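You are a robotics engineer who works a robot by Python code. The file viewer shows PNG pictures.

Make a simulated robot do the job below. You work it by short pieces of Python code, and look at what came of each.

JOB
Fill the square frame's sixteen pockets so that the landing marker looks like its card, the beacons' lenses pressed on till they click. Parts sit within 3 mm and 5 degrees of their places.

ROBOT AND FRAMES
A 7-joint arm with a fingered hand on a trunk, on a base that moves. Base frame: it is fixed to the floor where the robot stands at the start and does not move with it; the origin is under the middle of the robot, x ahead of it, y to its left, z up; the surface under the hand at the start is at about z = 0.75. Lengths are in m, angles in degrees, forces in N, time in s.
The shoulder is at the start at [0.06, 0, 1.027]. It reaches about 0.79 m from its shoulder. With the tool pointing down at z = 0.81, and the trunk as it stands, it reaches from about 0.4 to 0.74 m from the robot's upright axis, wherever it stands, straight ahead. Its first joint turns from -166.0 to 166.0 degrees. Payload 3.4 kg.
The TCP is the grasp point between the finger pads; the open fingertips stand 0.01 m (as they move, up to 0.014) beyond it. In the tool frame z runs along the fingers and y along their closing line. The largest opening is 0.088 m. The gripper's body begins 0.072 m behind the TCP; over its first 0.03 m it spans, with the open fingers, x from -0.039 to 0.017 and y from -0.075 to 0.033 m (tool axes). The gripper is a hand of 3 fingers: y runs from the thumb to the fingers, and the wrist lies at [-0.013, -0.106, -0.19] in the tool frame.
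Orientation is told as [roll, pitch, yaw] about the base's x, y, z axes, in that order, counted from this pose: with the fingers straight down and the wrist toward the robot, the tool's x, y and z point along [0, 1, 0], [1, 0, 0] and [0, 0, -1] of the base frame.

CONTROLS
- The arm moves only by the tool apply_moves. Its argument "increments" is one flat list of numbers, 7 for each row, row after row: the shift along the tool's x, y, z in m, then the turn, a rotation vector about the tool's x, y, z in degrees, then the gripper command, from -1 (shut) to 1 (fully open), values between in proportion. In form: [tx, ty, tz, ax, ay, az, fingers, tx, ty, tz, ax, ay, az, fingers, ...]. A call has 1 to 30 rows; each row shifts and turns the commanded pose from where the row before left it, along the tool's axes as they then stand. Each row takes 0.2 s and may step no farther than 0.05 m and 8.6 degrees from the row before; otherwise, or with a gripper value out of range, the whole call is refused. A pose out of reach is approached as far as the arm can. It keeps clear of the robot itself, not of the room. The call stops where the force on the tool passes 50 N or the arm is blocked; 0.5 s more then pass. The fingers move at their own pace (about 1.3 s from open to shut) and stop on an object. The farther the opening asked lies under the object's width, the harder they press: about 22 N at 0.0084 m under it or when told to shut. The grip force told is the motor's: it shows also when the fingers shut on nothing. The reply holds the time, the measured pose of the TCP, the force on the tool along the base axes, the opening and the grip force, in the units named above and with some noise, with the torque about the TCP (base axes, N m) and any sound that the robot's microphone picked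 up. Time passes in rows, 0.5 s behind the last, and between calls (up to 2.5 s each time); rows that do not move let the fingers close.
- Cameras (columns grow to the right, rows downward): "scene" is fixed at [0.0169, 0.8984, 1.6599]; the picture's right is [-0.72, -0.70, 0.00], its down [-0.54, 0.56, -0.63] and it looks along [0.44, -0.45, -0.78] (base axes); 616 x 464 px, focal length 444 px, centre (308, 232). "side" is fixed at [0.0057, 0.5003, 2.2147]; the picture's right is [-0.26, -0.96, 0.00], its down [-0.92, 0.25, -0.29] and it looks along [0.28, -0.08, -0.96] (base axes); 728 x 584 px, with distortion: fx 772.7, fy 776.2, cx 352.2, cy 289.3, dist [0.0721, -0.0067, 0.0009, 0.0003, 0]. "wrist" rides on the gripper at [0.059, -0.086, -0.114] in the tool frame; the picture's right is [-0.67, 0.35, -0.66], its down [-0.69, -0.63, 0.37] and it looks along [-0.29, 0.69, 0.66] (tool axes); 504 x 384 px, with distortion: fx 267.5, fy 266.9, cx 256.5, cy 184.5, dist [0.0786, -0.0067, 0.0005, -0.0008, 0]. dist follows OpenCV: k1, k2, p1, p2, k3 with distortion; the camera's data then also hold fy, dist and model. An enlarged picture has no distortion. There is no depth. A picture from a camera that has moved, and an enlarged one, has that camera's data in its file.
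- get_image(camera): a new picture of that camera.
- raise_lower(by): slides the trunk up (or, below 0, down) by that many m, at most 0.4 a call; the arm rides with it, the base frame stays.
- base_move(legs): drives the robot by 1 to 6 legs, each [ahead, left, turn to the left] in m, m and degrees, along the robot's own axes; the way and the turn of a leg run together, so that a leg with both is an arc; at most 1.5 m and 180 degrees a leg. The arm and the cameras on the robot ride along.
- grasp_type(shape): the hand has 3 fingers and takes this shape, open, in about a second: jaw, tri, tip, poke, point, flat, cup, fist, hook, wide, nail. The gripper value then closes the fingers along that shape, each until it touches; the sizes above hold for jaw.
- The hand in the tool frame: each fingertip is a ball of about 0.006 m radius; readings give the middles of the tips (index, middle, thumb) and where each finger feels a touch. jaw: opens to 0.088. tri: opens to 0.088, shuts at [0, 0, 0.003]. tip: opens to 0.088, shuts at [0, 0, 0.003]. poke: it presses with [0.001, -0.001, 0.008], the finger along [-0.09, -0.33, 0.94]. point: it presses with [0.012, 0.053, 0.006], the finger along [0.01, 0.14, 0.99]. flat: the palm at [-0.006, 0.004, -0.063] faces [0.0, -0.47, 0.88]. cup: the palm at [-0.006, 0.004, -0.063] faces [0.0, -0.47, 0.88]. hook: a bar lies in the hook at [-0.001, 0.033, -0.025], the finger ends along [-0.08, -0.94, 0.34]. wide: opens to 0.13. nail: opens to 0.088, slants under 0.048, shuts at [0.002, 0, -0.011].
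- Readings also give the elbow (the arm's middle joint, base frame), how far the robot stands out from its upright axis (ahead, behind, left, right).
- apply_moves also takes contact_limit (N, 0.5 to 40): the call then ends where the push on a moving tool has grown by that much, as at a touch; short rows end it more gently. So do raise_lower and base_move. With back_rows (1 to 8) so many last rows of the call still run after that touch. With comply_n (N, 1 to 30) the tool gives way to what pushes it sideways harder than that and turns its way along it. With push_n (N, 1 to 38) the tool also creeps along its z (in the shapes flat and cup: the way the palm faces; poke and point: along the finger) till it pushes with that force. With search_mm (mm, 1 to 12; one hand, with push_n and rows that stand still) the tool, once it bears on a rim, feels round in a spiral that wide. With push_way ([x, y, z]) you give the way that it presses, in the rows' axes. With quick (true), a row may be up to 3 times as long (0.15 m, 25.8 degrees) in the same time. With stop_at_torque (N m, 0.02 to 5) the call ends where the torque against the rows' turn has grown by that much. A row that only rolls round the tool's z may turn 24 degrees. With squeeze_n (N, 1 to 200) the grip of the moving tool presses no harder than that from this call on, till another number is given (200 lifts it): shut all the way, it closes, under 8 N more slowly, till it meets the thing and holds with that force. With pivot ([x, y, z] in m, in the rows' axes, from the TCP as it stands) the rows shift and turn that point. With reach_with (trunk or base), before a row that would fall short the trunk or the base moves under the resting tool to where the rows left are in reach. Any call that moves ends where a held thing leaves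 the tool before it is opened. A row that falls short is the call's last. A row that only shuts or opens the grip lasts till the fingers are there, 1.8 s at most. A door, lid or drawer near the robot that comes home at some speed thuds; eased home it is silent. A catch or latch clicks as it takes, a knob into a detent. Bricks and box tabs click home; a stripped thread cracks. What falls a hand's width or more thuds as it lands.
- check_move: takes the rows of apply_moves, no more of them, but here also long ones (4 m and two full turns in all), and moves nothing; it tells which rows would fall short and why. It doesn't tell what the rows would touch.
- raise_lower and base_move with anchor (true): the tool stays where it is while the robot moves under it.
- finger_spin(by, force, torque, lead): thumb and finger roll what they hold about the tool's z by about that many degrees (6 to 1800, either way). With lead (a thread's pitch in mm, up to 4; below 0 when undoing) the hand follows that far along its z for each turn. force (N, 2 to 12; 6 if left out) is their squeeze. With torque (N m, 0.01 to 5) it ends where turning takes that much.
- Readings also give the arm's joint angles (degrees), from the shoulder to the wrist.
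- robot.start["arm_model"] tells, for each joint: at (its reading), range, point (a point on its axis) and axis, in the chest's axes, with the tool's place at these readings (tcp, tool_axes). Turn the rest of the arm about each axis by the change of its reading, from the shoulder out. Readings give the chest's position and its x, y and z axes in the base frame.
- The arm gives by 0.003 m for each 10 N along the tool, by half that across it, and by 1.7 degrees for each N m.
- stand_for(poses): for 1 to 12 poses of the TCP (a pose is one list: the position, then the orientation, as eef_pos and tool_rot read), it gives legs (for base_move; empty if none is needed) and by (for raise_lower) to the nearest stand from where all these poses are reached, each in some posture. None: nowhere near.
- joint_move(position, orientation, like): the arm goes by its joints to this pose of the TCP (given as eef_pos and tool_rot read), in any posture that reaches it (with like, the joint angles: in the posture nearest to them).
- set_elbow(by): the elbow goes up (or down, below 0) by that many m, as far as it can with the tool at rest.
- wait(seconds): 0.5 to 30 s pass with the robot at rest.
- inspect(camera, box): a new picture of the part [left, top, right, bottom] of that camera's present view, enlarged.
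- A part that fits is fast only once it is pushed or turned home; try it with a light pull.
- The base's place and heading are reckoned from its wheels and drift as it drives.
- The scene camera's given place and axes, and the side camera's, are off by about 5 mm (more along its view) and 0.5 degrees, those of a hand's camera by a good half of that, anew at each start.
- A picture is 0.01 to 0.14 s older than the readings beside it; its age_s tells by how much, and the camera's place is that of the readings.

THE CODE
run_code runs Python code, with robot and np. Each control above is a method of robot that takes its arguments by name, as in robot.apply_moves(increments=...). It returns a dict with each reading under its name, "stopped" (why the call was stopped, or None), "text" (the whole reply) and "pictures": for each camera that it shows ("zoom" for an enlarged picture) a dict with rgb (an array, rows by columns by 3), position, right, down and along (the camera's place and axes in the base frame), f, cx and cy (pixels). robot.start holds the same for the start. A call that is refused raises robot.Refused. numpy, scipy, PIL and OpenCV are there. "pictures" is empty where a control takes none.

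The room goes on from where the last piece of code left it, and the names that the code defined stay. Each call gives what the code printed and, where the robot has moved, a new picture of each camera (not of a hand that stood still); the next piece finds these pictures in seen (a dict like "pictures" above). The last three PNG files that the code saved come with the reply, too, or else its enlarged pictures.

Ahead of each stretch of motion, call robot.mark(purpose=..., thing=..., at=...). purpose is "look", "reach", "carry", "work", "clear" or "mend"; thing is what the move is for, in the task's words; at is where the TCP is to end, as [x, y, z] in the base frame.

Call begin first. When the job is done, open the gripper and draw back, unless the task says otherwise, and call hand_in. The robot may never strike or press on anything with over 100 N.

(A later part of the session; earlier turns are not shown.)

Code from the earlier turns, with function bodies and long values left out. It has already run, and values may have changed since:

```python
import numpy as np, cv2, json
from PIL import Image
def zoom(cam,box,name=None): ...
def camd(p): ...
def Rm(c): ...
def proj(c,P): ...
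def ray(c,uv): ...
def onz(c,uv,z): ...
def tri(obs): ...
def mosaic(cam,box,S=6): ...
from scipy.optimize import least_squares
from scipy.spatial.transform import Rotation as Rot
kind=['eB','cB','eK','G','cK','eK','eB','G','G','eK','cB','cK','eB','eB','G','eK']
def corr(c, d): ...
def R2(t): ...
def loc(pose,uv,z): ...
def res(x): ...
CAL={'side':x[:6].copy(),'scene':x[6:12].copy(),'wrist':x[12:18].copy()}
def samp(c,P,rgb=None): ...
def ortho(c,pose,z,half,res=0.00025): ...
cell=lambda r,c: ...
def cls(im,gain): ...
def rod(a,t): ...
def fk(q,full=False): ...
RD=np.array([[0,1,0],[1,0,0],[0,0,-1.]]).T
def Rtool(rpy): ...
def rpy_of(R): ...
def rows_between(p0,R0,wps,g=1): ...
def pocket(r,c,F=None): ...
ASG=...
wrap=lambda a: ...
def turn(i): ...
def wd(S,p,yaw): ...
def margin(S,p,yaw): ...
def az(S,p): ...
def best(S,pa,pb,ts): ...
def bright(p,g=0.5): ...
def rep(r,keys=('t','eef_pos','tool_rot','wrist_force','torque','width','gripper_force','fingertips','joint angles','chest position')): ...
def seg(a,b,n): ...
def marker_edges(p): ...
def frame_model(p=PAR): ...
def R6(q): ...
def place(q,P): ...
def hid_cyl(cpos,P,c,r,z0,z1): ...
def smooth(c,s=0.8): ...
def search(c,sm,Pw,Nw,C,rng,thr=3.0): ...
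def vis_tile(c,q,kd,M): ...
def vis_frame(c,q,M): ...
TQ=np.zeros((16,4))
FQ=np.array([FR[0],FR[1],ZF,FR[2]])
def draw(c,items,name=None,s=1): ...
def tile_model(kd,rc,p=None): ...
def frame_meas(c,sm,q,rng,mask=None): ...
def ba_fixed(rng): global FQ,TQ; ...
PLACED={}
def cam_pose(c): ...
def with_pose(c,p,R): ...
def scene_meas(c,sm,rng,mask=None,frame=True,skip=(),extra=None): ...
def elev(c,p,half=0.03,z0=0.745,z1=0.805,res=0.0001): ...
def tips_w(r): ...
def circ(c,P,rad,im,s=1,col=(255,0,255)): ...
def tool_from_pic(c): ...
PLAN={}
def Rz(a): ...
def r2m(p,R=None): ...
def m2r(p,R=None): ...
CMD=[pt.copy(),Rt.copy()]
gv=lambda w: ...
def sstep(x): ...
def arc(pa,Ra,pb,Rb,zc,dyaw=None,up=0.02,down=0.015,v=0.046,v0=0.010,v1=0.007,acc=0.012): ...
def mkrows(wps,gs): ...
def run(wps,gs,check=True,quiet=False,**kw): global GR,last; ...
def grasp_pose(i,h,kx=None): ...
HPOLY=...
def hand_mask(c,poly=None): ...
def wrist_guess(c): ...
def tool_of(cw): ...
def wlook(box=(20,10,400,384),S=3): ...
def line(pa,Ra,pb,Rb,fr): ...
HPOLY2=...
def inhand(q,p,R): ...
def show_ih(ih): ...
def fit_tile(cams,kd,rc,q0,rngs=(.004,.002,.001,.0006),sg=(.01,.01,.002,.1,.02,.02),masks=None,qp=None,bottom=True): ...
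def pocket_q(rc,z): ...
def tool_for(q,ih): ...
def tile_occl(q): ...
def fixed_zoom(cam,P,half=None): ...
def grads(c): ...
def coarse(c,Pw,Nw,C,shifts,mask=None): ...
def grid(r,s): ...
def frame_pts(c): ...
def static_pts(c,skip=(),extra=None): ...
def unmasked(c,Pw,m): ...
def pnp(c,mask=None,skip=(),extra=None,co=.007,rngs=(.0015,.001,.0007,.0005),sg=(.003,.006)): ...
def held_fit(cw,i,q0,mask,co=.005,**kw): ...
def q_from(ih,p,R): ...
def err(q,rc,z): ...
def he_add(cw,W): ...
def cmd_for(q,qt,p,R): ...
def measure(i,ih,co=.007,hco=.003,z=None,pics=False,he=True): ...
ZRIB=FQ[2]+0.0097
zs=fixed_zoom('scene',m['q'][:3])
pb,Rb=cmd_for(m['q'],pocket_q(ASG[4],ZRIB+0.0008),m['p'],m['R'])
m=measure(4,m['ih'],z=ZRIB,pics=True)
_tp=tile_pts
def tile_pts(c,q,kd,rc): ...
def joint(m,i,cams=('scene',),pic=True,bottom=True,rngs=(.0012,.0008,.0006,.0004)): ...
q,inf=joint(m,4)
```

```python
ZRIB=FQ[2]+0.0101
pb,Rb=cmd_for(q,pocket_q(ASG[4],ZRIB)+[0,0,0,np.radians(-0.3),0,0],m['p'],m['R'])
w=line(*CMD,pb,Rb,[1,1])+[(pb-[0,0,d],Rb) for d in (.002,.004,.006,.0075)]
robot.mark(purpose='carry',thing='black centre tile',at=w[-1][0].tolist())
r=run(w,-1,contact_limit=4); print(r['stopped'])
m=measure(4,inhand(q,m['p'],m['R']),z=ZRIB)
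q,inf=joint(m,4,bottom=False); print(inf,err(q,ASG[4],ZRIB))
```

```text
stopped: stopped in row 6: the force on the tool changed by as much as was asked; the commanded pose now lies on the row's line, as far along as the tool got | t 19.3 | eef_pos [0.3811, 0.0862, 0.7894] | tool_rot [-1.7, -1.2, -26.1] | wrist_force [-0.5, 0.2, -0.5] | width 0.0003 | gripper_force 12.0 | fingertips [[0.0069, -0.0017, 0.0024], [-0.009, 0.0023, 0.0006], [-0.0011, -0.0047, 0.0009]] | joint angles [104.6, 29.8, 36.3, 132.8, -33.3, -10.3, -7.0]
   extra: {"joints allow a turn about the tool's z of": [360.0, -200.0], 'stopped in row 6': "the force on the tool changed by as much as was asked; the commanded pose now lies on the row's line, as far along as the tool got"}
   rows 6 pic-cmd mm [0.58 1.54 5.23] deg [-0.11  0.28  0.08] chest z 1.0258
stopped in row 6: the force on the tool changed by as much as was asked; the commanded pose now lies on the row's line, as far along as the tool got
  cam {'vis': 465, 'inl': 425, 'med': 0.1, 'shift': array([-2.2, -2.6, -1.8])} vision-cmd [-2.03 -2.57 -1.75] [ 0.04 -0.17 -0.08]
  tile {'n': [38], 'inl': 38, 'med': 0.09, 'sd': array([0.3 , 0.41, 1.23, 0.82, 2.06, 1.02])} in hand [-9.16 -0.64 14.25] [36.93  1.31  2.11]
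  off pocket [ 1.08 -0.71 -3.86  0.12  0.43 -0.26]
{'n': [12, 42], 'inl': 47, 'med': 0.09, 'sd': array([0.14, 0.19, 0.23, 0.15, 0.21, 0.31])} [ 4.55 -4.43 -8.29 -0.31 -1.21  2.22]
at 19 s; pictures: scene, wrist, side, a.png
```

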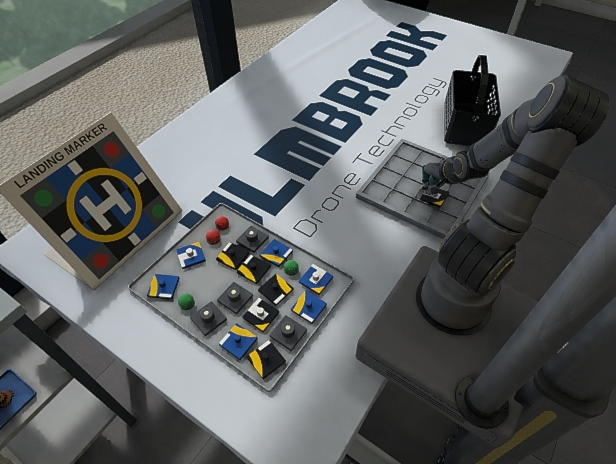

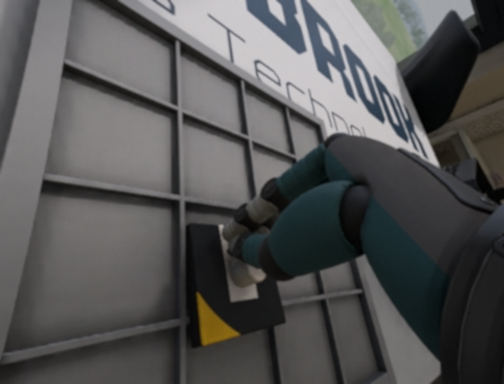

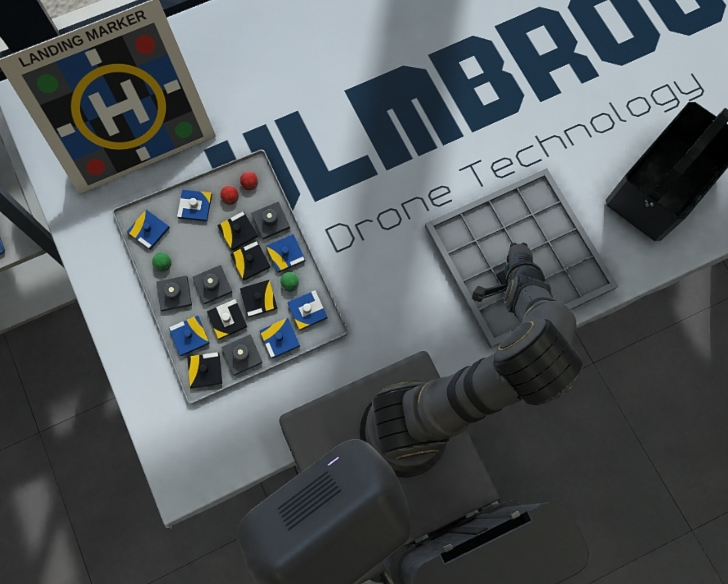

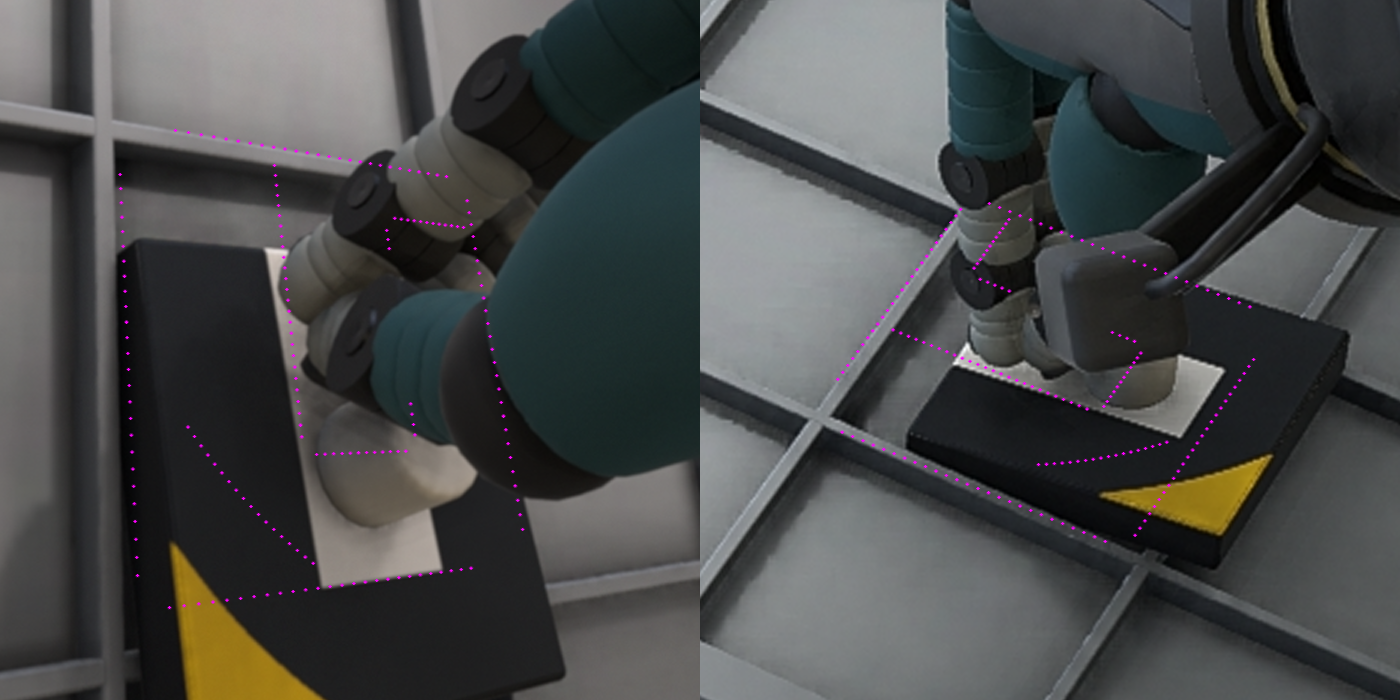

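```python
cw=m['cw']; zs=fixed_zoom('scene',pocket_q(ASG[4],ZRIB)[:3]); pq=pocket_q(ASG[4],ZRIB)
best_=None
for tl in (4,6,8,10):
  for dy in (-4,-2,0,2,4):
    ax=R2(FQ[3])@[0,1]; q=pq+np.r_[R2(FQ[3])@[-.015,0],-.0015,np.radians(dy),np.radians(tl)*ax]
    G=np.vstack([grid(.006,.0007)+[0,0,dz] for dz in (-.001,0,.001)]); s=0
    for c,mk in ((cw,hand_mask(cw,HPOLY2)),(zs,None)):
        P,N,C,K=tile_pts(c,q,kind[4],ASG[4]); k=K!=6; s=s+coarse(c,place(q,P[k]),N[k]@R6(q).T,C[k],G,mk)
    if best_ is None or s.max()>best_[0]: best_=(s.max(),q+np.r_[G[s.argmax()],0,0,0])
m['q']=best_[1]; q,inf=joint(m,4,bottom=False,rngs=(.002,.0012,.0008,.0005)); print(inf,err(q,ASG[4],ZRIB)); QL=q
print(show_ih(inhand(q,m['p'],m['R'])))
```

```text
{'n': [54, 96], 'inl': 144, 'med': 0.12, 'sd': array([0.02, 0.07, 0.07, 0.09, 0.06, 0.09])} [-12.38  -2.56  -2.25   0.39  -1.58   7.52]
(array([-16.84, -11.83,  12.59]), array([37.58,  7.39, -3.18]))
at 19 s; pictures: a.png
```

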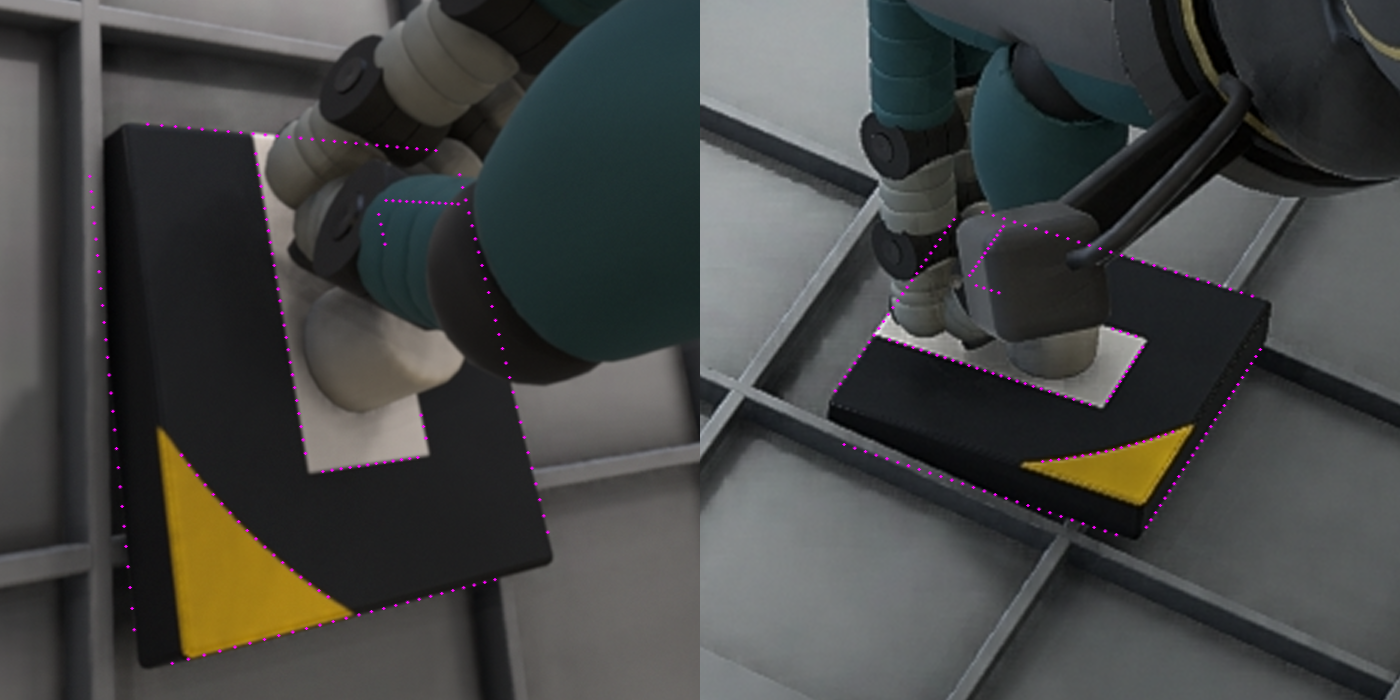

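```python
CMD[:]=[np.r_[pb[:2],m2r(m['p'])[2]-0.0005],Rb]
TIH=lambda yaw_in,h,kx=(0,0):(np.array([kx[0],kx[1],h]),RD.T@Rz(np.radians(yaw_in)))
pg,Rg=m2r(*tool_for(QL,TIH(36.9,0.036)))
robot.mark(purpose='mend',thing='black centre tile',at=m2r(*tool_for(QL,TIH(36.9,0.012)))[0].tolist())
w=[(CMD[0]+[0.001,0.001,0.008],CMD[1])]; w+=line(CMD[0]+[0.001,0.001,0.018],CMD[1],pg,Rg,[0.1,.6,1])
r=run(w,-1)
r=robot.grasp_type(shape='tip'); last=r; GR=1; print(r['text'])
```

```text
stopped: None | t 20.7 | eef_pos [0.3665, 0.0764, 0.8135] | tool_rot [-4.8, 6.1, -26.2] | wrist_force [-0.6, 0.3, 0.3] | width 0.0003 | gripper_force 12.3 | fingertips [[0.006, -0.0016, 0.0015], [-0.0087, 0.001, 0.0018], [-0.0019, -0.0035, 0.0011]] | joint angles [110.0, 25.5, 43.8, 129.9, -36.1, 4.1, -3.8]
   extra: {"joints allow a turn about the tool's z of": [0.0, -190.0]}
   rows 4 pic-cmd mm [0.79 0.87 1.88] deg [-0.11  0.12  0.05] chest z 1.0258
t: 21.6
eef_pos: [0.3666, 0.0764, 0.8136]
tool_rot: [-4.9, 6.0, -26.3]
wrist_force: [0.6, 0.7, 0.2]
torque: [0.0, 0.03, -0.04]
width: 0.0812
gripper_force: 0.0
shape: tip
fingertips: [[0.0002, 0.0471, 0.003], [-0.0079, -0.0036, -0.039], [0.0001, -0.0465, 0.0021]]
joint angles: [109.9, 25.4, 43.8, 129.9, -36.1, 4.1, -3.8]
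elbow: [0.1333, 0.2446, 1.2504]
trunk travel left (down, up): [-0.5, 0.09]
robot x, y, heading: [0.0742, 0.3675, 9.7]
stands out: [0.286, 0.25, 0.265, 0.375]
chest position: [0.0716, 0.3682, 1.0258]
chest axes: [[0.9852, 0.1713, 0.0008], [-0.1713, 0.9852, 0.0], [-0.0008, -0.0002, 1.0]]
at 22 s; pictures: scene, wrist, side
```

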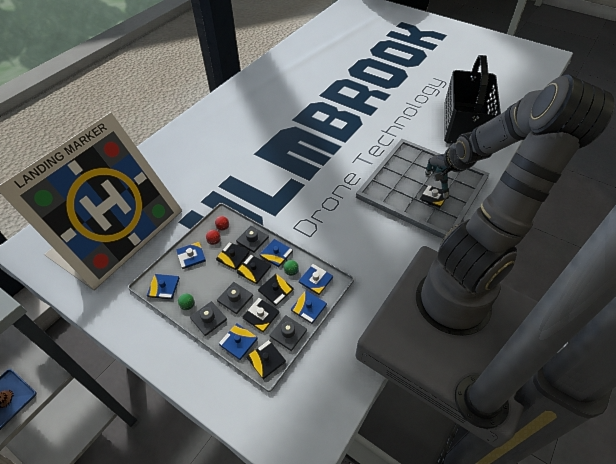

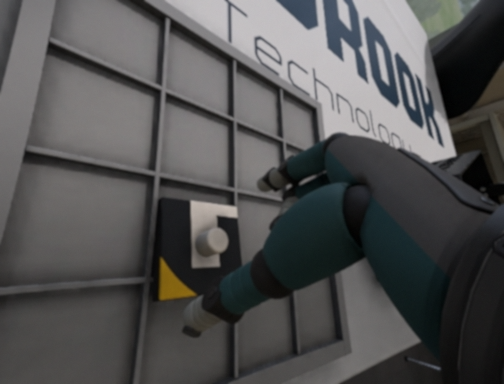

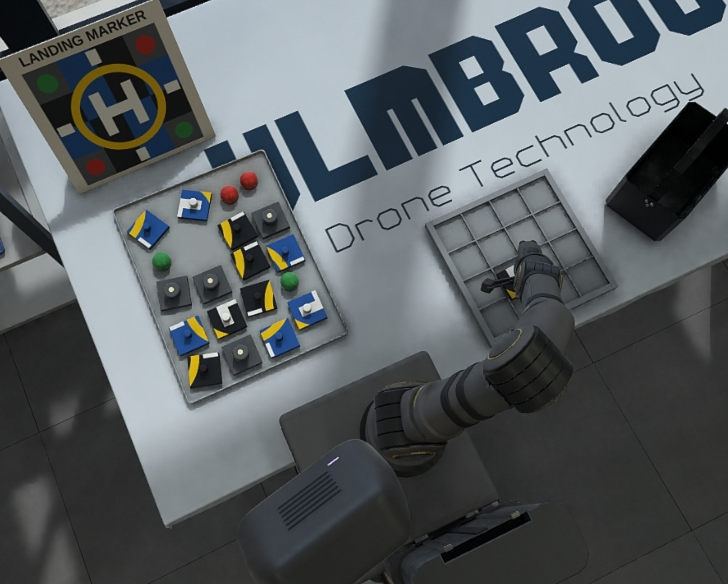

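```python
HPOLY_OPEN=np.array([(175,330),(190,300),(250,255),(262,225),(252,178),(272,158),(300,140),(340,126),(400,143),(520,195),(520,400),(430,400),(398,312),(365,268),(330,278),(278,298),(240,322),(195,345)],float)
def look_tile(i,qg,poly,co=.007,hco=.002,bottom=False):
    W=wlook(); g=wrist_guess(W); mk=hand_mask(W,poly)
    cw,inf=pnp(g,mask=mk,skip=(i,),extra=tile_occl(np.r_[qg,0,0][:6]),co=co); p,R=tool_of(cw); pr,Rr=m2r(p,R)
    q,inf2=fit_tile([cw],kind[i],ASG[i],qg,rngs=(.0015,.001,.0006),masks=[mk],sg=(.01,.01,.0002,.1,.002,.002),bottom=bottom); ih=inhand(q,p,R)
    print('  cam',inf,'vision-cmd',np.round((pr-CMD[0])*1000,2),np.round(np.degrees(Rot.from_matrix(Rr@CMD[1].T).as_rotvec()),2))
    print('  tile',inf2,'moved',np.round((q[:3]-qg[:3])*1000,2),round(np.degrees(q[3]-qg[3]),2),'in hand',*show_ih(ih)); he_add(cw,W)
    return dict(q=q,p=p,R=R,ih=ih,cw=cw,inf=inf,inf2=inf2)
m=look_tile(4,QL,HPOLY_OPEN)
HG=0.0115
def knob_delta(m,h=None):
    """tool shift (robot frame) that puts the knob's axis between the tips"""
    h=HG if h is None else h
    ih=m['ih']; ax=ih[1][:,2]; k=ih[0]+ax*(h-0.0025)
    return CMD[1]@(k-[0.0001,0.0002,0.0025])
d=knob_delta(m); print(d)
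g30=gv(0.032)
w=[(CMD[0]+d*f,CMD[1]) for f in (.15,.4,.7,.92,1)]
r=run(w,g30)
m=look_tile(4,m['q'],HPOLY); print(CMD[1].T@knob_delta(m))
im=draw(m['cw'],[(place(m['q'],tile_pts(m['cw'],m['q'],kind[4],ASG[4])[0]),(255,0,255))])
Image.fromarray(circ(m['cw'],m['p']+np.array(last['fingertips'])@m['R'].T,.006,im,col=(0,255,0))).save('a.png')
```

```text
cam {'vis': 484, 'inl': 432, 'med': 0.12, 'shift': array([-3. , -2.1, -0.2])} vision-cmd [-1.95 -0.93  1.72] [ 0.01 -0.02 -0.04]
  tile {'n': [119], 'inl': 118, 'med': 0.15, 'sd': array([0.02, 0.05, 0.1 , 0.05, 0.06, 0.08])} moved [ 0.01 -0.03  0.02] 0.2 in hand [ 1.79  1.52 37.39] [37.14 -0.11  0.08]
[-0.0015  0.0002 -0.0259]
stopped: None | t 23.4 | eef_pos [0.3672, 0.0753, 0.7878] | tool_rot [-4.9, 6.0, -26.3] | wrist_force [-0.1, 0.6, 1.1] | width 0.0312 | gripper_force 0.1 | fingertips [[0.0002, 0.0216, 0.0032], [-0.0085, -0.0025, -0.0398], [0.0003, -0.0238, 0.0013]] | joint angles [98.6, 27.9, 31.4, 129.4, -36.5, -1.5, -2.8]
   extra: {'touch': [[0.0025, 0.0237, 0.0094], None, None], "joints allow a turn about the tool's z of": [0.0, -190.0]}
   rows 5 pic-cmd mm [-0.41  1.12  1.96] deg [-0.19  0.26  0.11] chest z 1.0258
  cam {'vis': 447, 'inl': 406, 'med': 0.11, 'shift': array([-0.8, -2.9, -0.8])} vision-cmd [-0.84 -1.41  0.99] [ 0.01 -0.03 -0.03]
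  tile {'n': [47], 'inl': 47, 'med': 0.09, 'sd': array([0.05, 0.08, 0.15, 0.1 , 0.12, 0.12])} moved [ 0.03 -0.02 -0.01] 0.12 in hand [ 0.   -1.02 10.93] [37.24 -0.29  0.11]
[-0.0001 -0.0013 -0.0006]
at 23 s; pictures: scene, wrist, side, a.png
```

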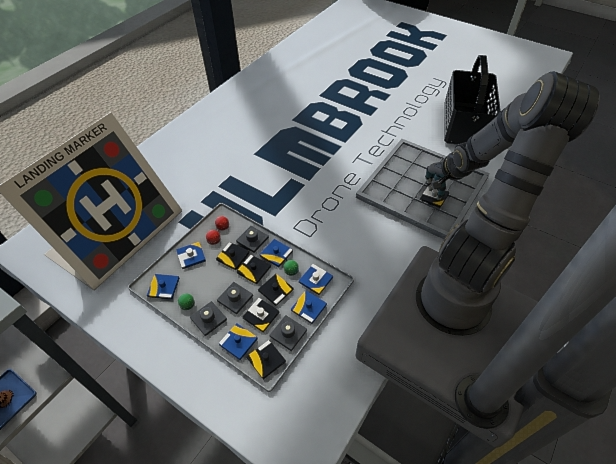

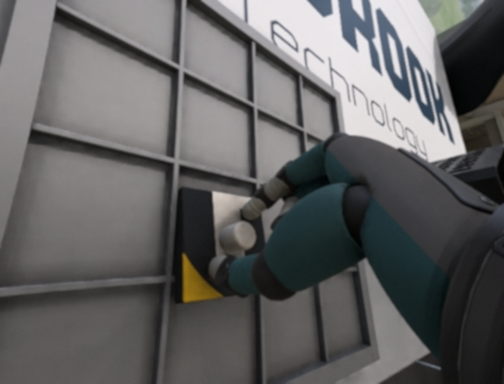

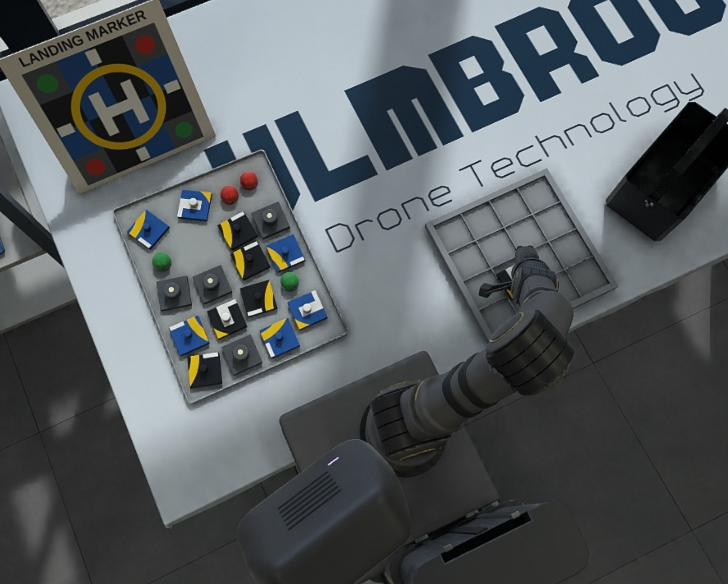

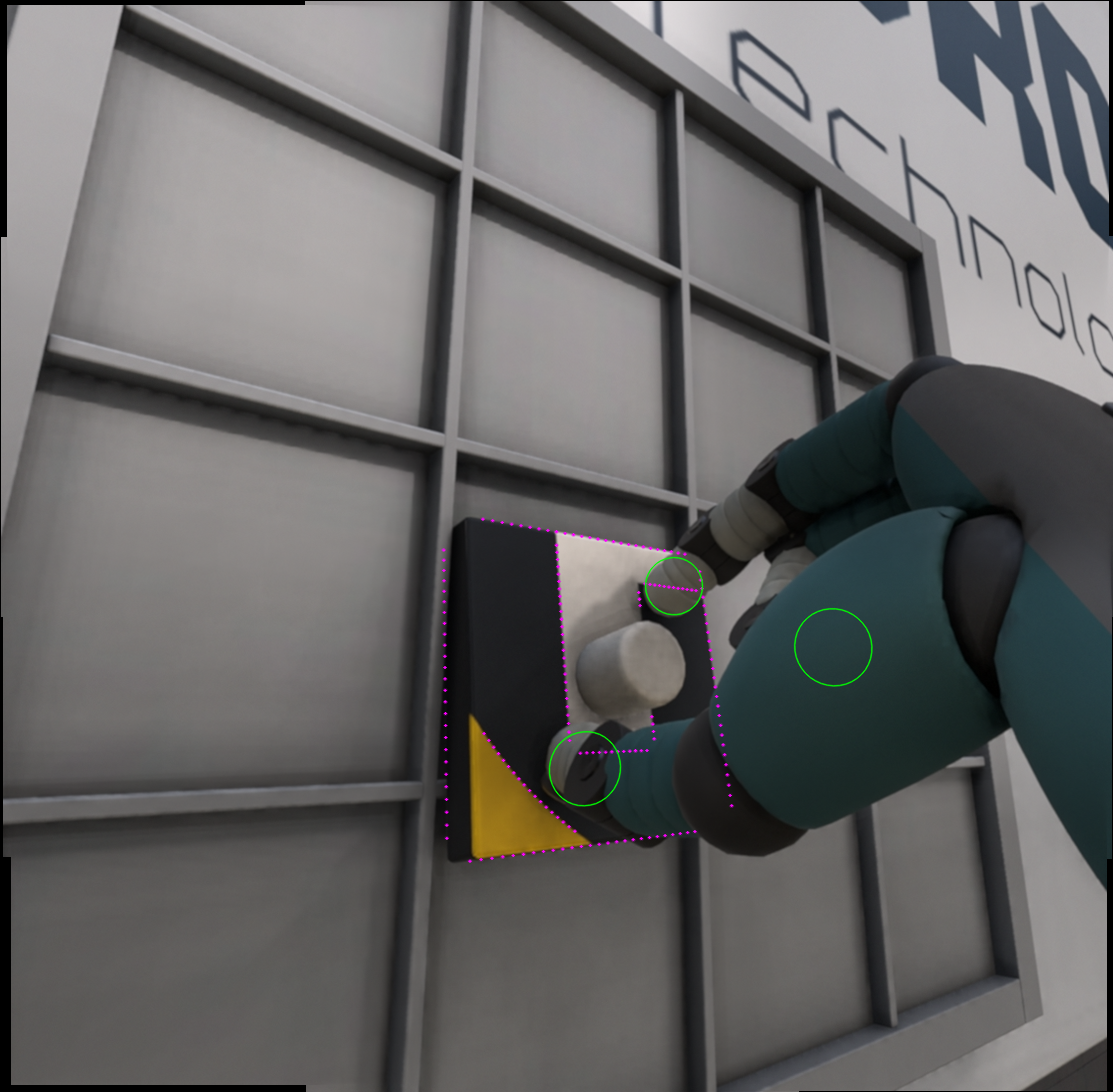

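```python
pb=CMD[0]-CMD[1]@[0,0,0.0012]
r=run([(pb,CMD[1])]*2,[GR,-1],squeeze_n=6)
m=measure(4,m['ih'],z=ZRIB,hco=0); q,inf=joint(m,4,bottom=False); print(inf,err(q,ASG[4],ZRIB),show_ih(inhand(q,m['p'],m['R'])))
```

```text
stopped: None | t 25.3 | eef_pos [0.3658, 0.0762, 0.7876] | tool_rot [-4.9, 6.0, -26.3] | wrist_force [-0.2, -1.6, 0.6] | width 0.0098 | gripper_force 5.9 | fingertips [[0.0015, 0.0087, 0.0036], [-0.0074, -0.0038, -0.045], [0.0002, -0.0142, 0.0022]] | joint angles [99.2, 27.8, 31.9, 129.4, -36.6, -1.3, -2.8]
   extra: {'touch': [[0.0016, 0.0063, 0.0043], None, [0.0007, -0.0098, 0.0032]], "joints allow a turn about the tool's z of": [0.0, -190.0]}
   rows 2 pic-cmd mm [-1.05  0.36  2.26] deg [-0.21  0.16  0.13] chest z 1.0258
  cam {'vis': 443, 'inl': 409, 'med': 0.11, 'shift': array([-0.6, -2.1, -1.4])} vision-cmd [-1.51 -1.41  0.69] [-0.01 -0.02 -0.05]
  tile {'n': [73], 'inl': 63, 'med': 0.32, 'sd': array([0.04, 0.08, 0.17, 0.07, 0.35, 0.15])} in hand [-0.25 -0.07 13.19] [32.62 -3.67 -6.44]
  off pocket [-12.41  -3.28  -3.67  -3.23  -8.99   6.98]
{'n': [52, 101], 'inl': 149, 'med': 0.09, 'sd': array([0.02, 0.04, 0.06, 0.08, 0.1 , 0.07])} [-13.39  -1.73  -1.91   0.14  -1.78   7.48] (array([ 0.57, -1.81, 11.52]), array([36.68, -0.11, -0.17]))
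at 25 s; pictures: scene, wrist, side, a.png
```

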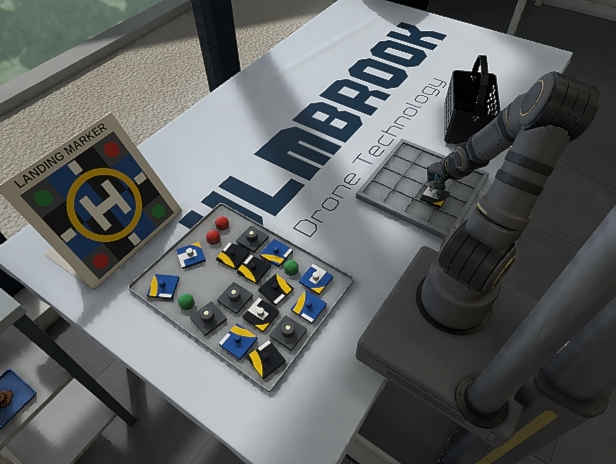

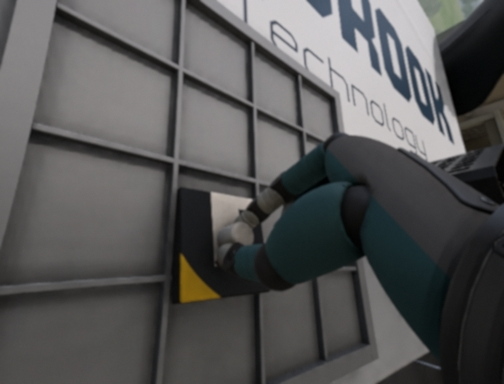

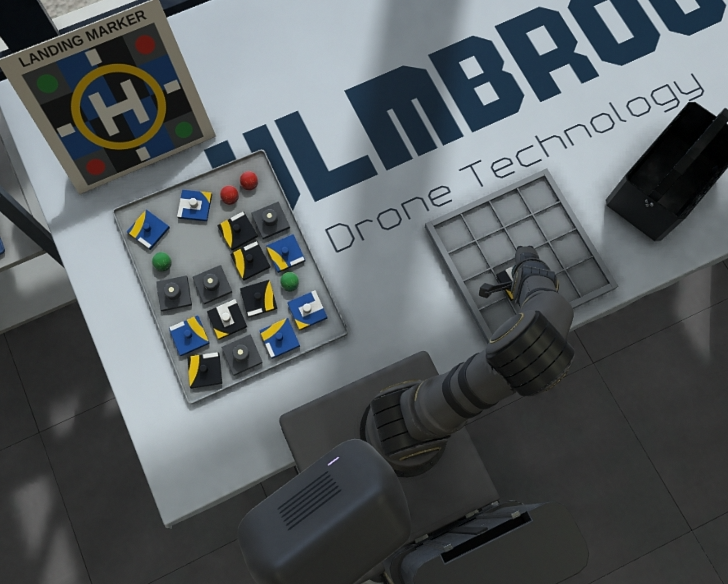

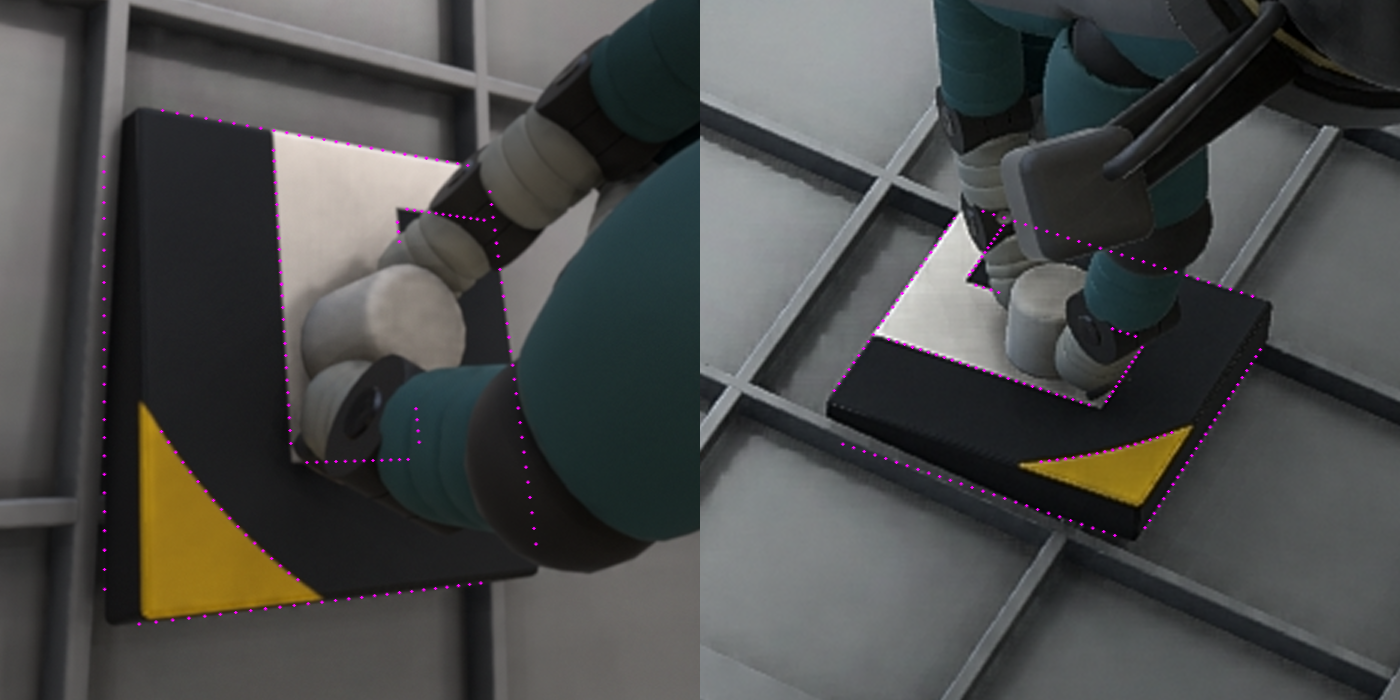

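```python
def measure(i,ih,co=.007,hco=.003,z=None,pics=True,he=True,bottom=False,cams=('scene',)):
    W=wlook(); g=wrist_guess(W); p,R=tool_of(g)
    cw,inf=pnp(g,mask=hand_mask(W),skip=(i,),extra=tile_occl(q_from(ih,p,R)),co=co); p,R=tool_of(cw)
    q0=q_from(ih,p,R); zs=[fixed_zoom(cn,q0[:3]) for cn in cams]; mks=[hand_mask(W,HPOLY3)]+[None]*len(zs)
    if hco:
        b=None; G=np.vstack([grid(hco,.0006)+[0,0,dz] for dz in(-.001,0,.001)])
        for dy in np.radians([0,-2,2,-4,4,-6,6]):
            q=q0+[0,0,0,dy,0,0]; s=0
            for c,mk in zip([cw]+zs,mks):
                P,N,C,K=tile_pts(c,q,kind[i],ASG[i]); k=(K!=6)|bottom; s=s+coarse(c,place(q,P[k]),N[k]@R6(q).T,C[k],G,mk)*(1 if c is cw else .6)
            if b is None or s.max()>b[0]: b=(s.max(),q+np.r_[G[s.argmax()],0,0,0])
        q0=b[1]
    q,inf2=fit_tile([cw]+zs,kind[i],ASG[i],q0,rngs=(.0015,.001,.0007,.0005),masks=mks,sg=(.01,.01,.002,.1,.05,.05),bottom=bottom)
    ih2=inhand(q,p,R); pr,Rr=m2r(p,R)
    print('  cam',inf,'vision-cmd',np.round((pr-CMD[0])*1000,2),np.round(np.degrees(Rot.from_matrix(Rr@CMD[1].T).as_rotvec()),2))
    print('  tile',inf2,'in hand',*show_ih(ih2))
    if z is not None: print('  off pocket',err(q,ASG[i],z))
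    if he: he_add(cw,W)
    if pics:
        ims=[]
        for c in [cw]+zs:
            s=1.1 if c is cw else 2; im=draw(c,[(place(q,tile_pts(c,q,kind[i],ASG[i])[0]),(255,0,255))]+([(cw['obs'][0],(0,255,0))] if c is cw else []),s=s); u=(proj(c,[q[:3]])[0]*s).astype(int)
            im=np.pad(im,((280,280),(280,280),(0,0))); ims.append(im[u[1]:u[1]+560,u[0]:u[0]+560])
        Image.fromarray(np.hstack(ims)).save('a.png')
    return dict(q=q,p=p,R=R,ih=ih2,cw=cw,inf=inf,inf2=inf2)
HPOLY3=np.array([(212,262),(217,245),(228,238),(232,212),(250,188),(272,158),(300,140),(340,126),(400,143),(520,195),(520,400),(430,400),(398,312),(365,268),(330,278),(278,293),(255,287),(228,279)],float)
IH=inhand(q,m['p'],m['R']); qt=pocket_q(ASG[4],ZRIB+0.0015)
pb,Rb=cmd_for(q,qt,m['p'],m['R'])
w=line(*CMD,pb,Rb,[.15,.55,.9,1]); w=[(p_+[0,0,dz],R_) for (p_,R_),dz in zip(w,(.002,.003,.001,0))]
robot.mark(purpose='mend',thing='black centre tile',at=(pb-[0,0,.0075]).tolist())
r=run(w,-1); m=measure(4,IH,z=ZRIB)
```

```text
stopped: None | t 26.6 | eef_pos [0.3771, 0.0789, 0.7923] | tool_rot [0.2, 0.3, -25.9] | wrist_force [0.4, 1.0, 0.5] | width 0.0097 | gripper_force 6.0 | fingertips [[0.0015, 0.0087, 0.0036], [-0.0066, -0.0014, -0.0486], [0.0002, -0.0136, 0.0033]] | joint angles [113.2, 33.3, 43.7, 129.8, -39.9, -3.9, -3.9]
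   extra: {'touch': [[0.0016, 0.0054, 0.0044], None, [0.0002, -0.0095, 0.0034]], "joints allow a turn about the tool's z of": [40.0, -190.0]}
   rows 4 pic-cmd mm [0.74 0.73 3.32] deg [-0.01  0.14  0.24] chest z 1.0258
  cam {'vis': 455, 'inl': 428, 'med': 0.12, 'shift': array([-2.3, -1.9, -2.1])} vision-cmd [-1.59 -1.1   1.21] [0.05 0.09 0.16]
  tile {'n': [62, 91], 'inl': 148, 'med': 0.09, 'sd': array([0.03, 0.04, 0.07, 0.07, 0.11, 0.07])} in hand [ 0.76 -1.79 11.82] [36.72 -0.17 -0.13]
  off pocket [-0.    0.48  1.73  0.25  0.06  0.04]
at 27 s; pictures: scene, wrist, side, a.png
```

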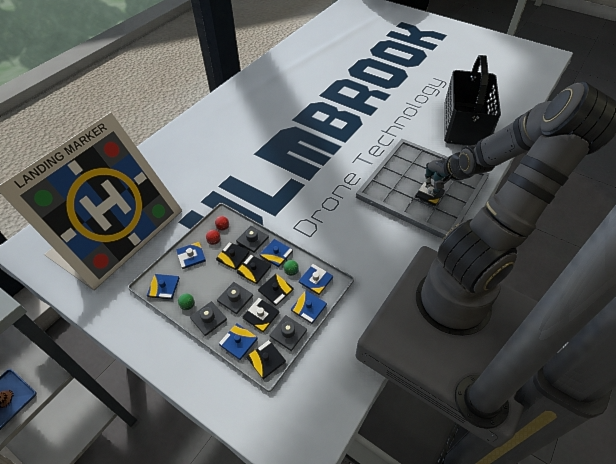

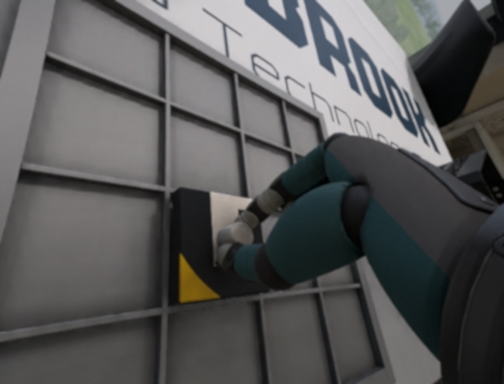

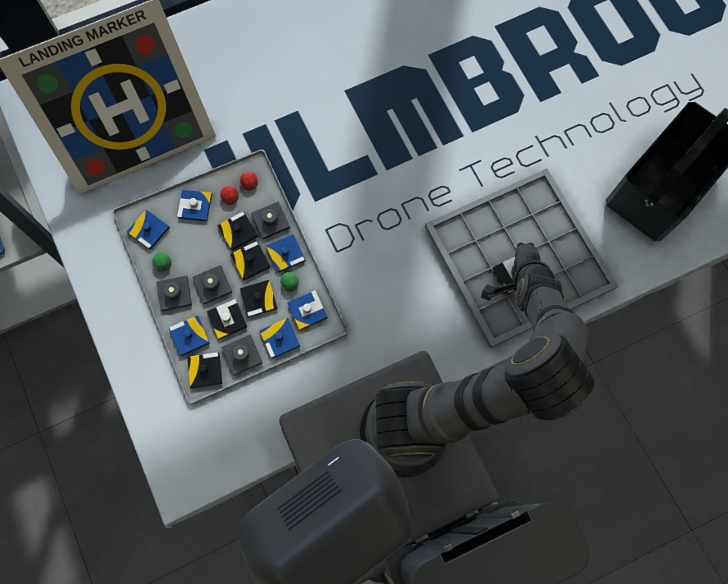

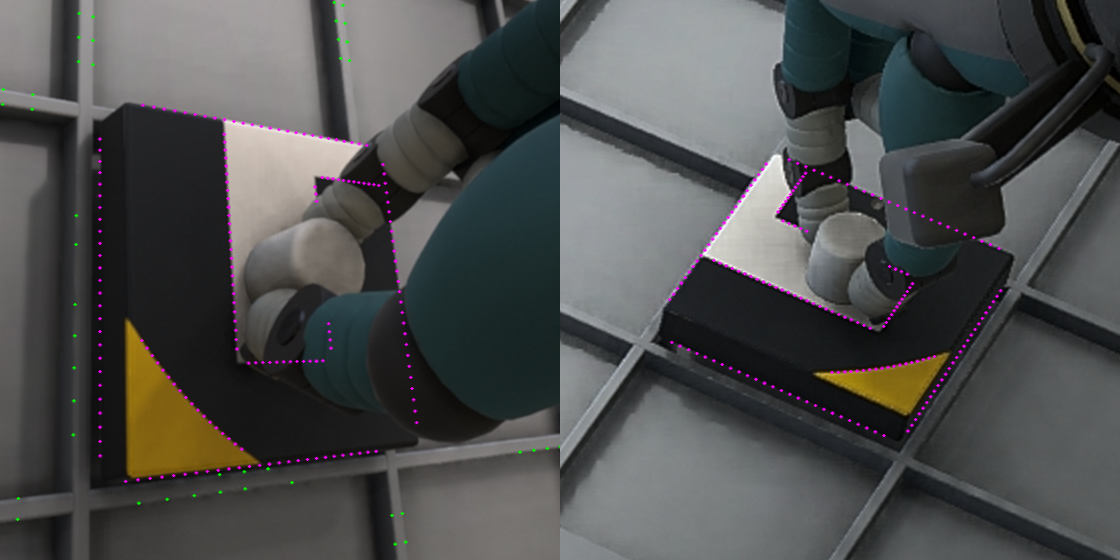

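```python
ZSEAT=ZRIB-0.006
def insert(i,m,over=0.0003,lim=4):
    z0=m['q'][2]; zs_=[z for z in (ZRIB+.0035,ZRIB+.0008) if z<z0-.0005] or [z0]
    pb,Rb=cmd_for(m['q'],pocket_q(ASG[i],ZSEAT-over),m['p'],m['R'])
    zs_=zs_+[ZRIB-.002,ZRIB-.0045,ZSEAT-over]
    w=[(pb+[0,0,z-(ZSEAT-over)],Rb) for z in zs_]
    r=run(w,-1,contact_limit=lim)
    if r['stopped']:
        zz=(r['pose'][0][2]+r['eef_pos'][2])/2-.002; CMD[:]=[np.r_[pb[:2],max(zz,pb[2])],Rb]
    return r
r=insert(4,m); m=measure(4,m['ih'],z=ZSEAT,hco=.0012)
```

```text
stopped: None | t 27.9 | eef_pos [0.3769, 0.078, 0.784] | tool_rot [0.3, 0.2, -26.4] | wrist_force [0.1, -0.7, 1.2] | width 0.0093 | gripper_force 6.3 | fingertips [[0.0015, 0.0087, 0.0036], [-0.0066, -0.0014, -0.0486], [0.0002, -0.0136, 0.0033]] | joint angles [109.8, 33.8, 40.1, 129.7, -38.9, -5.9, -4.1]
   extra: {'touch': [[0.0007, 0.0048, 0.0039], None, [0.0011, -0.009, 0.0025]], "joints allow a turn about the tool's z of": [50.0, -190.0]}
   rows 4 pic-cmd mm [1.02 1.5  3.04] deg [ 0.16  0.   -0.08] chest z 1.0259
  cam {'vis': 435, 'inl': 415, 'med': 0.11, 'shift': array([-2.5, -2.3, -1.6])} vision-cmd [-1.31 -0.54  1.32] [ 0.32 -0.13 -0.16]
  tile {'n': [62, 93], 'inl': 151, 'med': 0.1, 'sd': array([0.03, 0.04, 0.07, 0.07, 0.12, 0.07])} in hand [ 0.69 -2.16 11.45] [37.19 -0.08 -0.5 ]
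  off pocket [-0.03  0.72  0.19  0.14 -0.02  0.02]
at 28 s; pictures: scene, wrist, side, a.png
```

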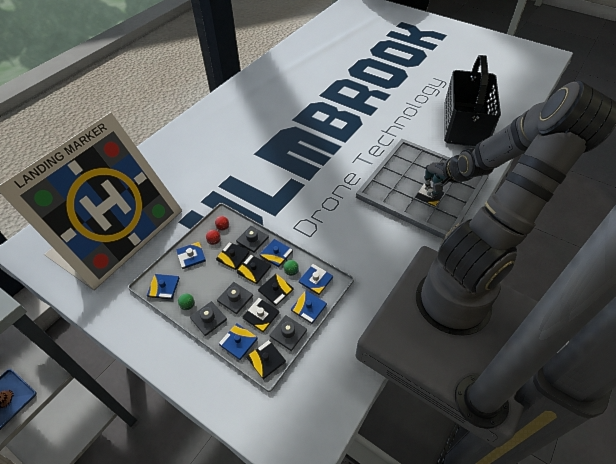

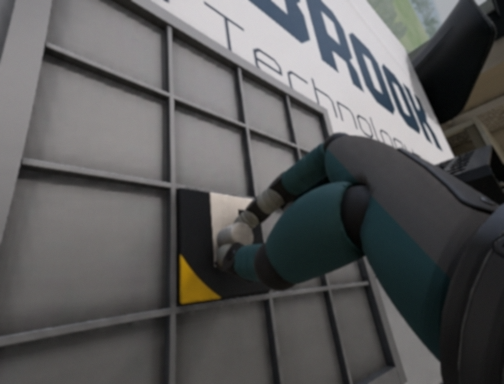

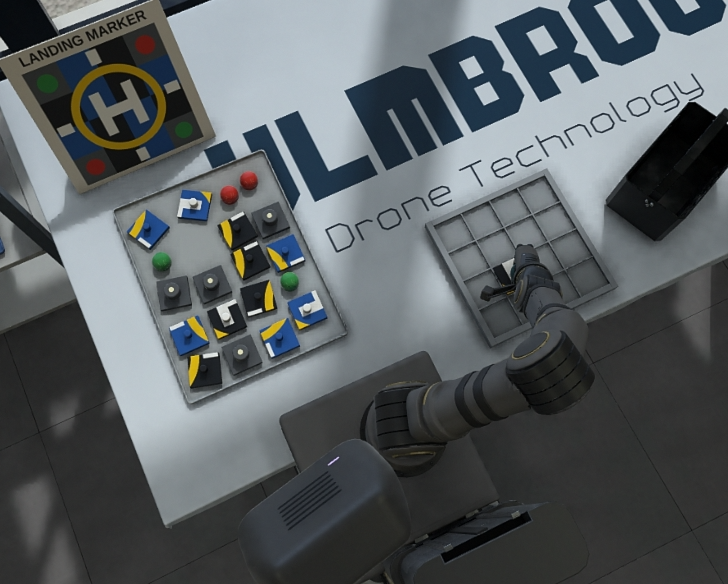

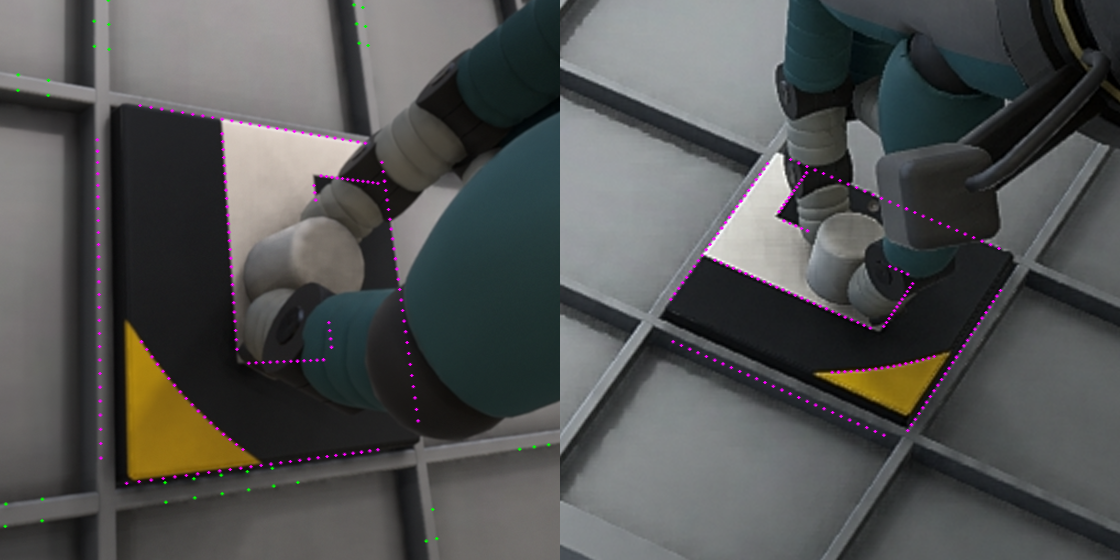

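```python
HG=0.0122
BIAS={'tray':np.array([.0004,-.0013,-.0011]),'frame':np.array([-.0015,-.0010,.0012])}
KG=np.array([0.0005,-0.0016])
def hg(i): return HG if kind[i]!='G' else 0.0150
def gopen(i): return gv(0.032) if kind[i]!='G' else gv(0.046)
def grasp_pose(i,h):
    R=Rtool([0,0,PLAN[i][0]]); return m2r(TQ[i,:3]+[0,0,h]-R@[KG[0],KG[1],0],R)
def fixed_mosaic(cam,box):
    m=mosaic(cam,box); smooth(m); return corr(m,CAL[cam])
def check_placed(ids,cams=('side','scene'),pic=None):
    for i in ids:
        q0=PLACED[i]; zs=[fixed_zoom(cn,q0[:3]) for cn in cams]
        q,inf=fit_tile(zs,kind[i],ASG[i],q0,rngs=(.0015,.001,.0006),sg=(.005,.005,.002,.05,.02,.02),bottom=False,masks=None)
        print('  placed',i,ASG[i],err(q,ASG[i],ZSEAT),inf['n'],inf['inl']); 
        if np.abs(q[2]-ZSEAT)<.0008: q[2]=ZSEAT+.0001; q[4:]=0
        PLACED[i]=q
def check_frame(cam='side',pic='b.png'):
    c=fixed_mosaic('side',[418,162,628,352]); P,N,C=frame_pts(c); u,n,sc,ok=search(c,smooth(c),P,N,C,.001,thr=1.5); Pl=(P[ok]-FQ[:3])@R6(FQ)
    s=least_squares(lambda d:((proj(c,place(FQ+[d[0],d[1],0,d[2]],Pl))-u[ok])*n[ok]).sum(1),np.zeros(3),x_scale=.001,loss='cauchy',f_scale=.4)
    print('  frame moved mm/deg',np.round(s.x[:2]*1000,2),round(np.degrees(s.x[2]),2),ok.sum())
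    if pic: Image.fromarray(ortho(c,FQ[[0,1,3]],ZSEAT,0.15,0.0005)).save(pic)
    return s.x
def reach(i,prev=None,mprev=None,name='tile'):
    pg,Rg=grasp_pose(i,hg(i)+0.004); pg=pg-BIAS['tray']
    if prev is not None:
        PLACED[prev]=mprev['q'].copy()
        robot.mark(purpose='clear',thing=name_of(prev),at=(CMD[0]+[0,0,.02]).tolist())
    w=arc(*CMD,pg,Rg,0.83,dyaw=rpy_of(Rg)[2]-rpy_of(CMD[1])[2],up=0.022,down=0.022,v0=0.008)
    gs=[gopen(i)]*len(w)
    if prev is not None:
        go=gv(0.026) if kind[prev]!='G' else gv(0.040)
        w=[tuple(CMD)]+w; gs=[go]*3+gs[2:]
    robot.mark(purpose='reach',thing=name_of(i),at=(pg-[0,0,.004]).tolist())
    r=run(w,gs)
    m=look_tile(i,np.r_[TQ[i],0,0],HPOLY if kind[i]!='G' else HPOLY_G); BIAS['tray']=m2r(m['p'])-CMD[0]
    return m
HPOLY_G=np.array([(195,275),(215,250),(245,240),(240,195),(248,180),(272,158),(300,140),(340,126),(400,143),(520,195),(520,400),(430,400),(398,312),(365,270),(330,284),(275,305),(235,312),(200,300)],float)
def name_of(i): return {'eB':'blue edge tile','eK':'black edge tile','cB':'blue centre tile','cK':'black centre tile','G':'beacon tile'}[kind[i]]
m=reach(6,4,m); check_placed([4]); check_frame();
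```

```text
stopped: None | t 33.6 | eef_pos [0.5394, 0.4987, 0.782] | tool_rot [-0.1, -0.1, -17.8] | wrist_force [0.2, -0.3, -0.4] | width 0.0294 | gripper_force 0.1 | fingertips [[0.0002, 0.0217, 0.0043], [-0.0074, -0.0031, -0.0402], [-0.0006, -0.0236, 0.003]] | joint angles [-58.7, 43.0, -47.3, 122.3, 24.4, 1.9, 30.1]
   extra: {"joints allow a turn about the tool's z of": [160.0, -50.0]}
   rows 18 pic-cmd mm [1.3  1.53 1.72] deg [-0.11  0.02  0.22] chest z 1.0262
  cam {'vis': 325, 'inl': 285, 'med': 0.29, 'shift': array([-0.2, -2. , -0.8])} vision-cmd [ 0.95 -0.52  0.8 ] [-0.03 -0.02  0.02]
  tile {'n': [54], 'inl': 54, 'med': 0.06, 'sd': array([0.11, 0.07, 0.16, 0.06, 0.1 , 0.11])} moved [-0.06 -0.    0.14] -0.03 in hand [-0.43 -1.95 17.96] [27.47  0.06  0.01]
  placed 4 (2, 1) [ 0.03  0.6   0.16 -0.05 -0.31  0.13] [121, 119] 239
  frame moved mm/deg [-0.01  0.  ] -0.0 880
at 34 s; pictures: scene, wrist, side, b.png
```

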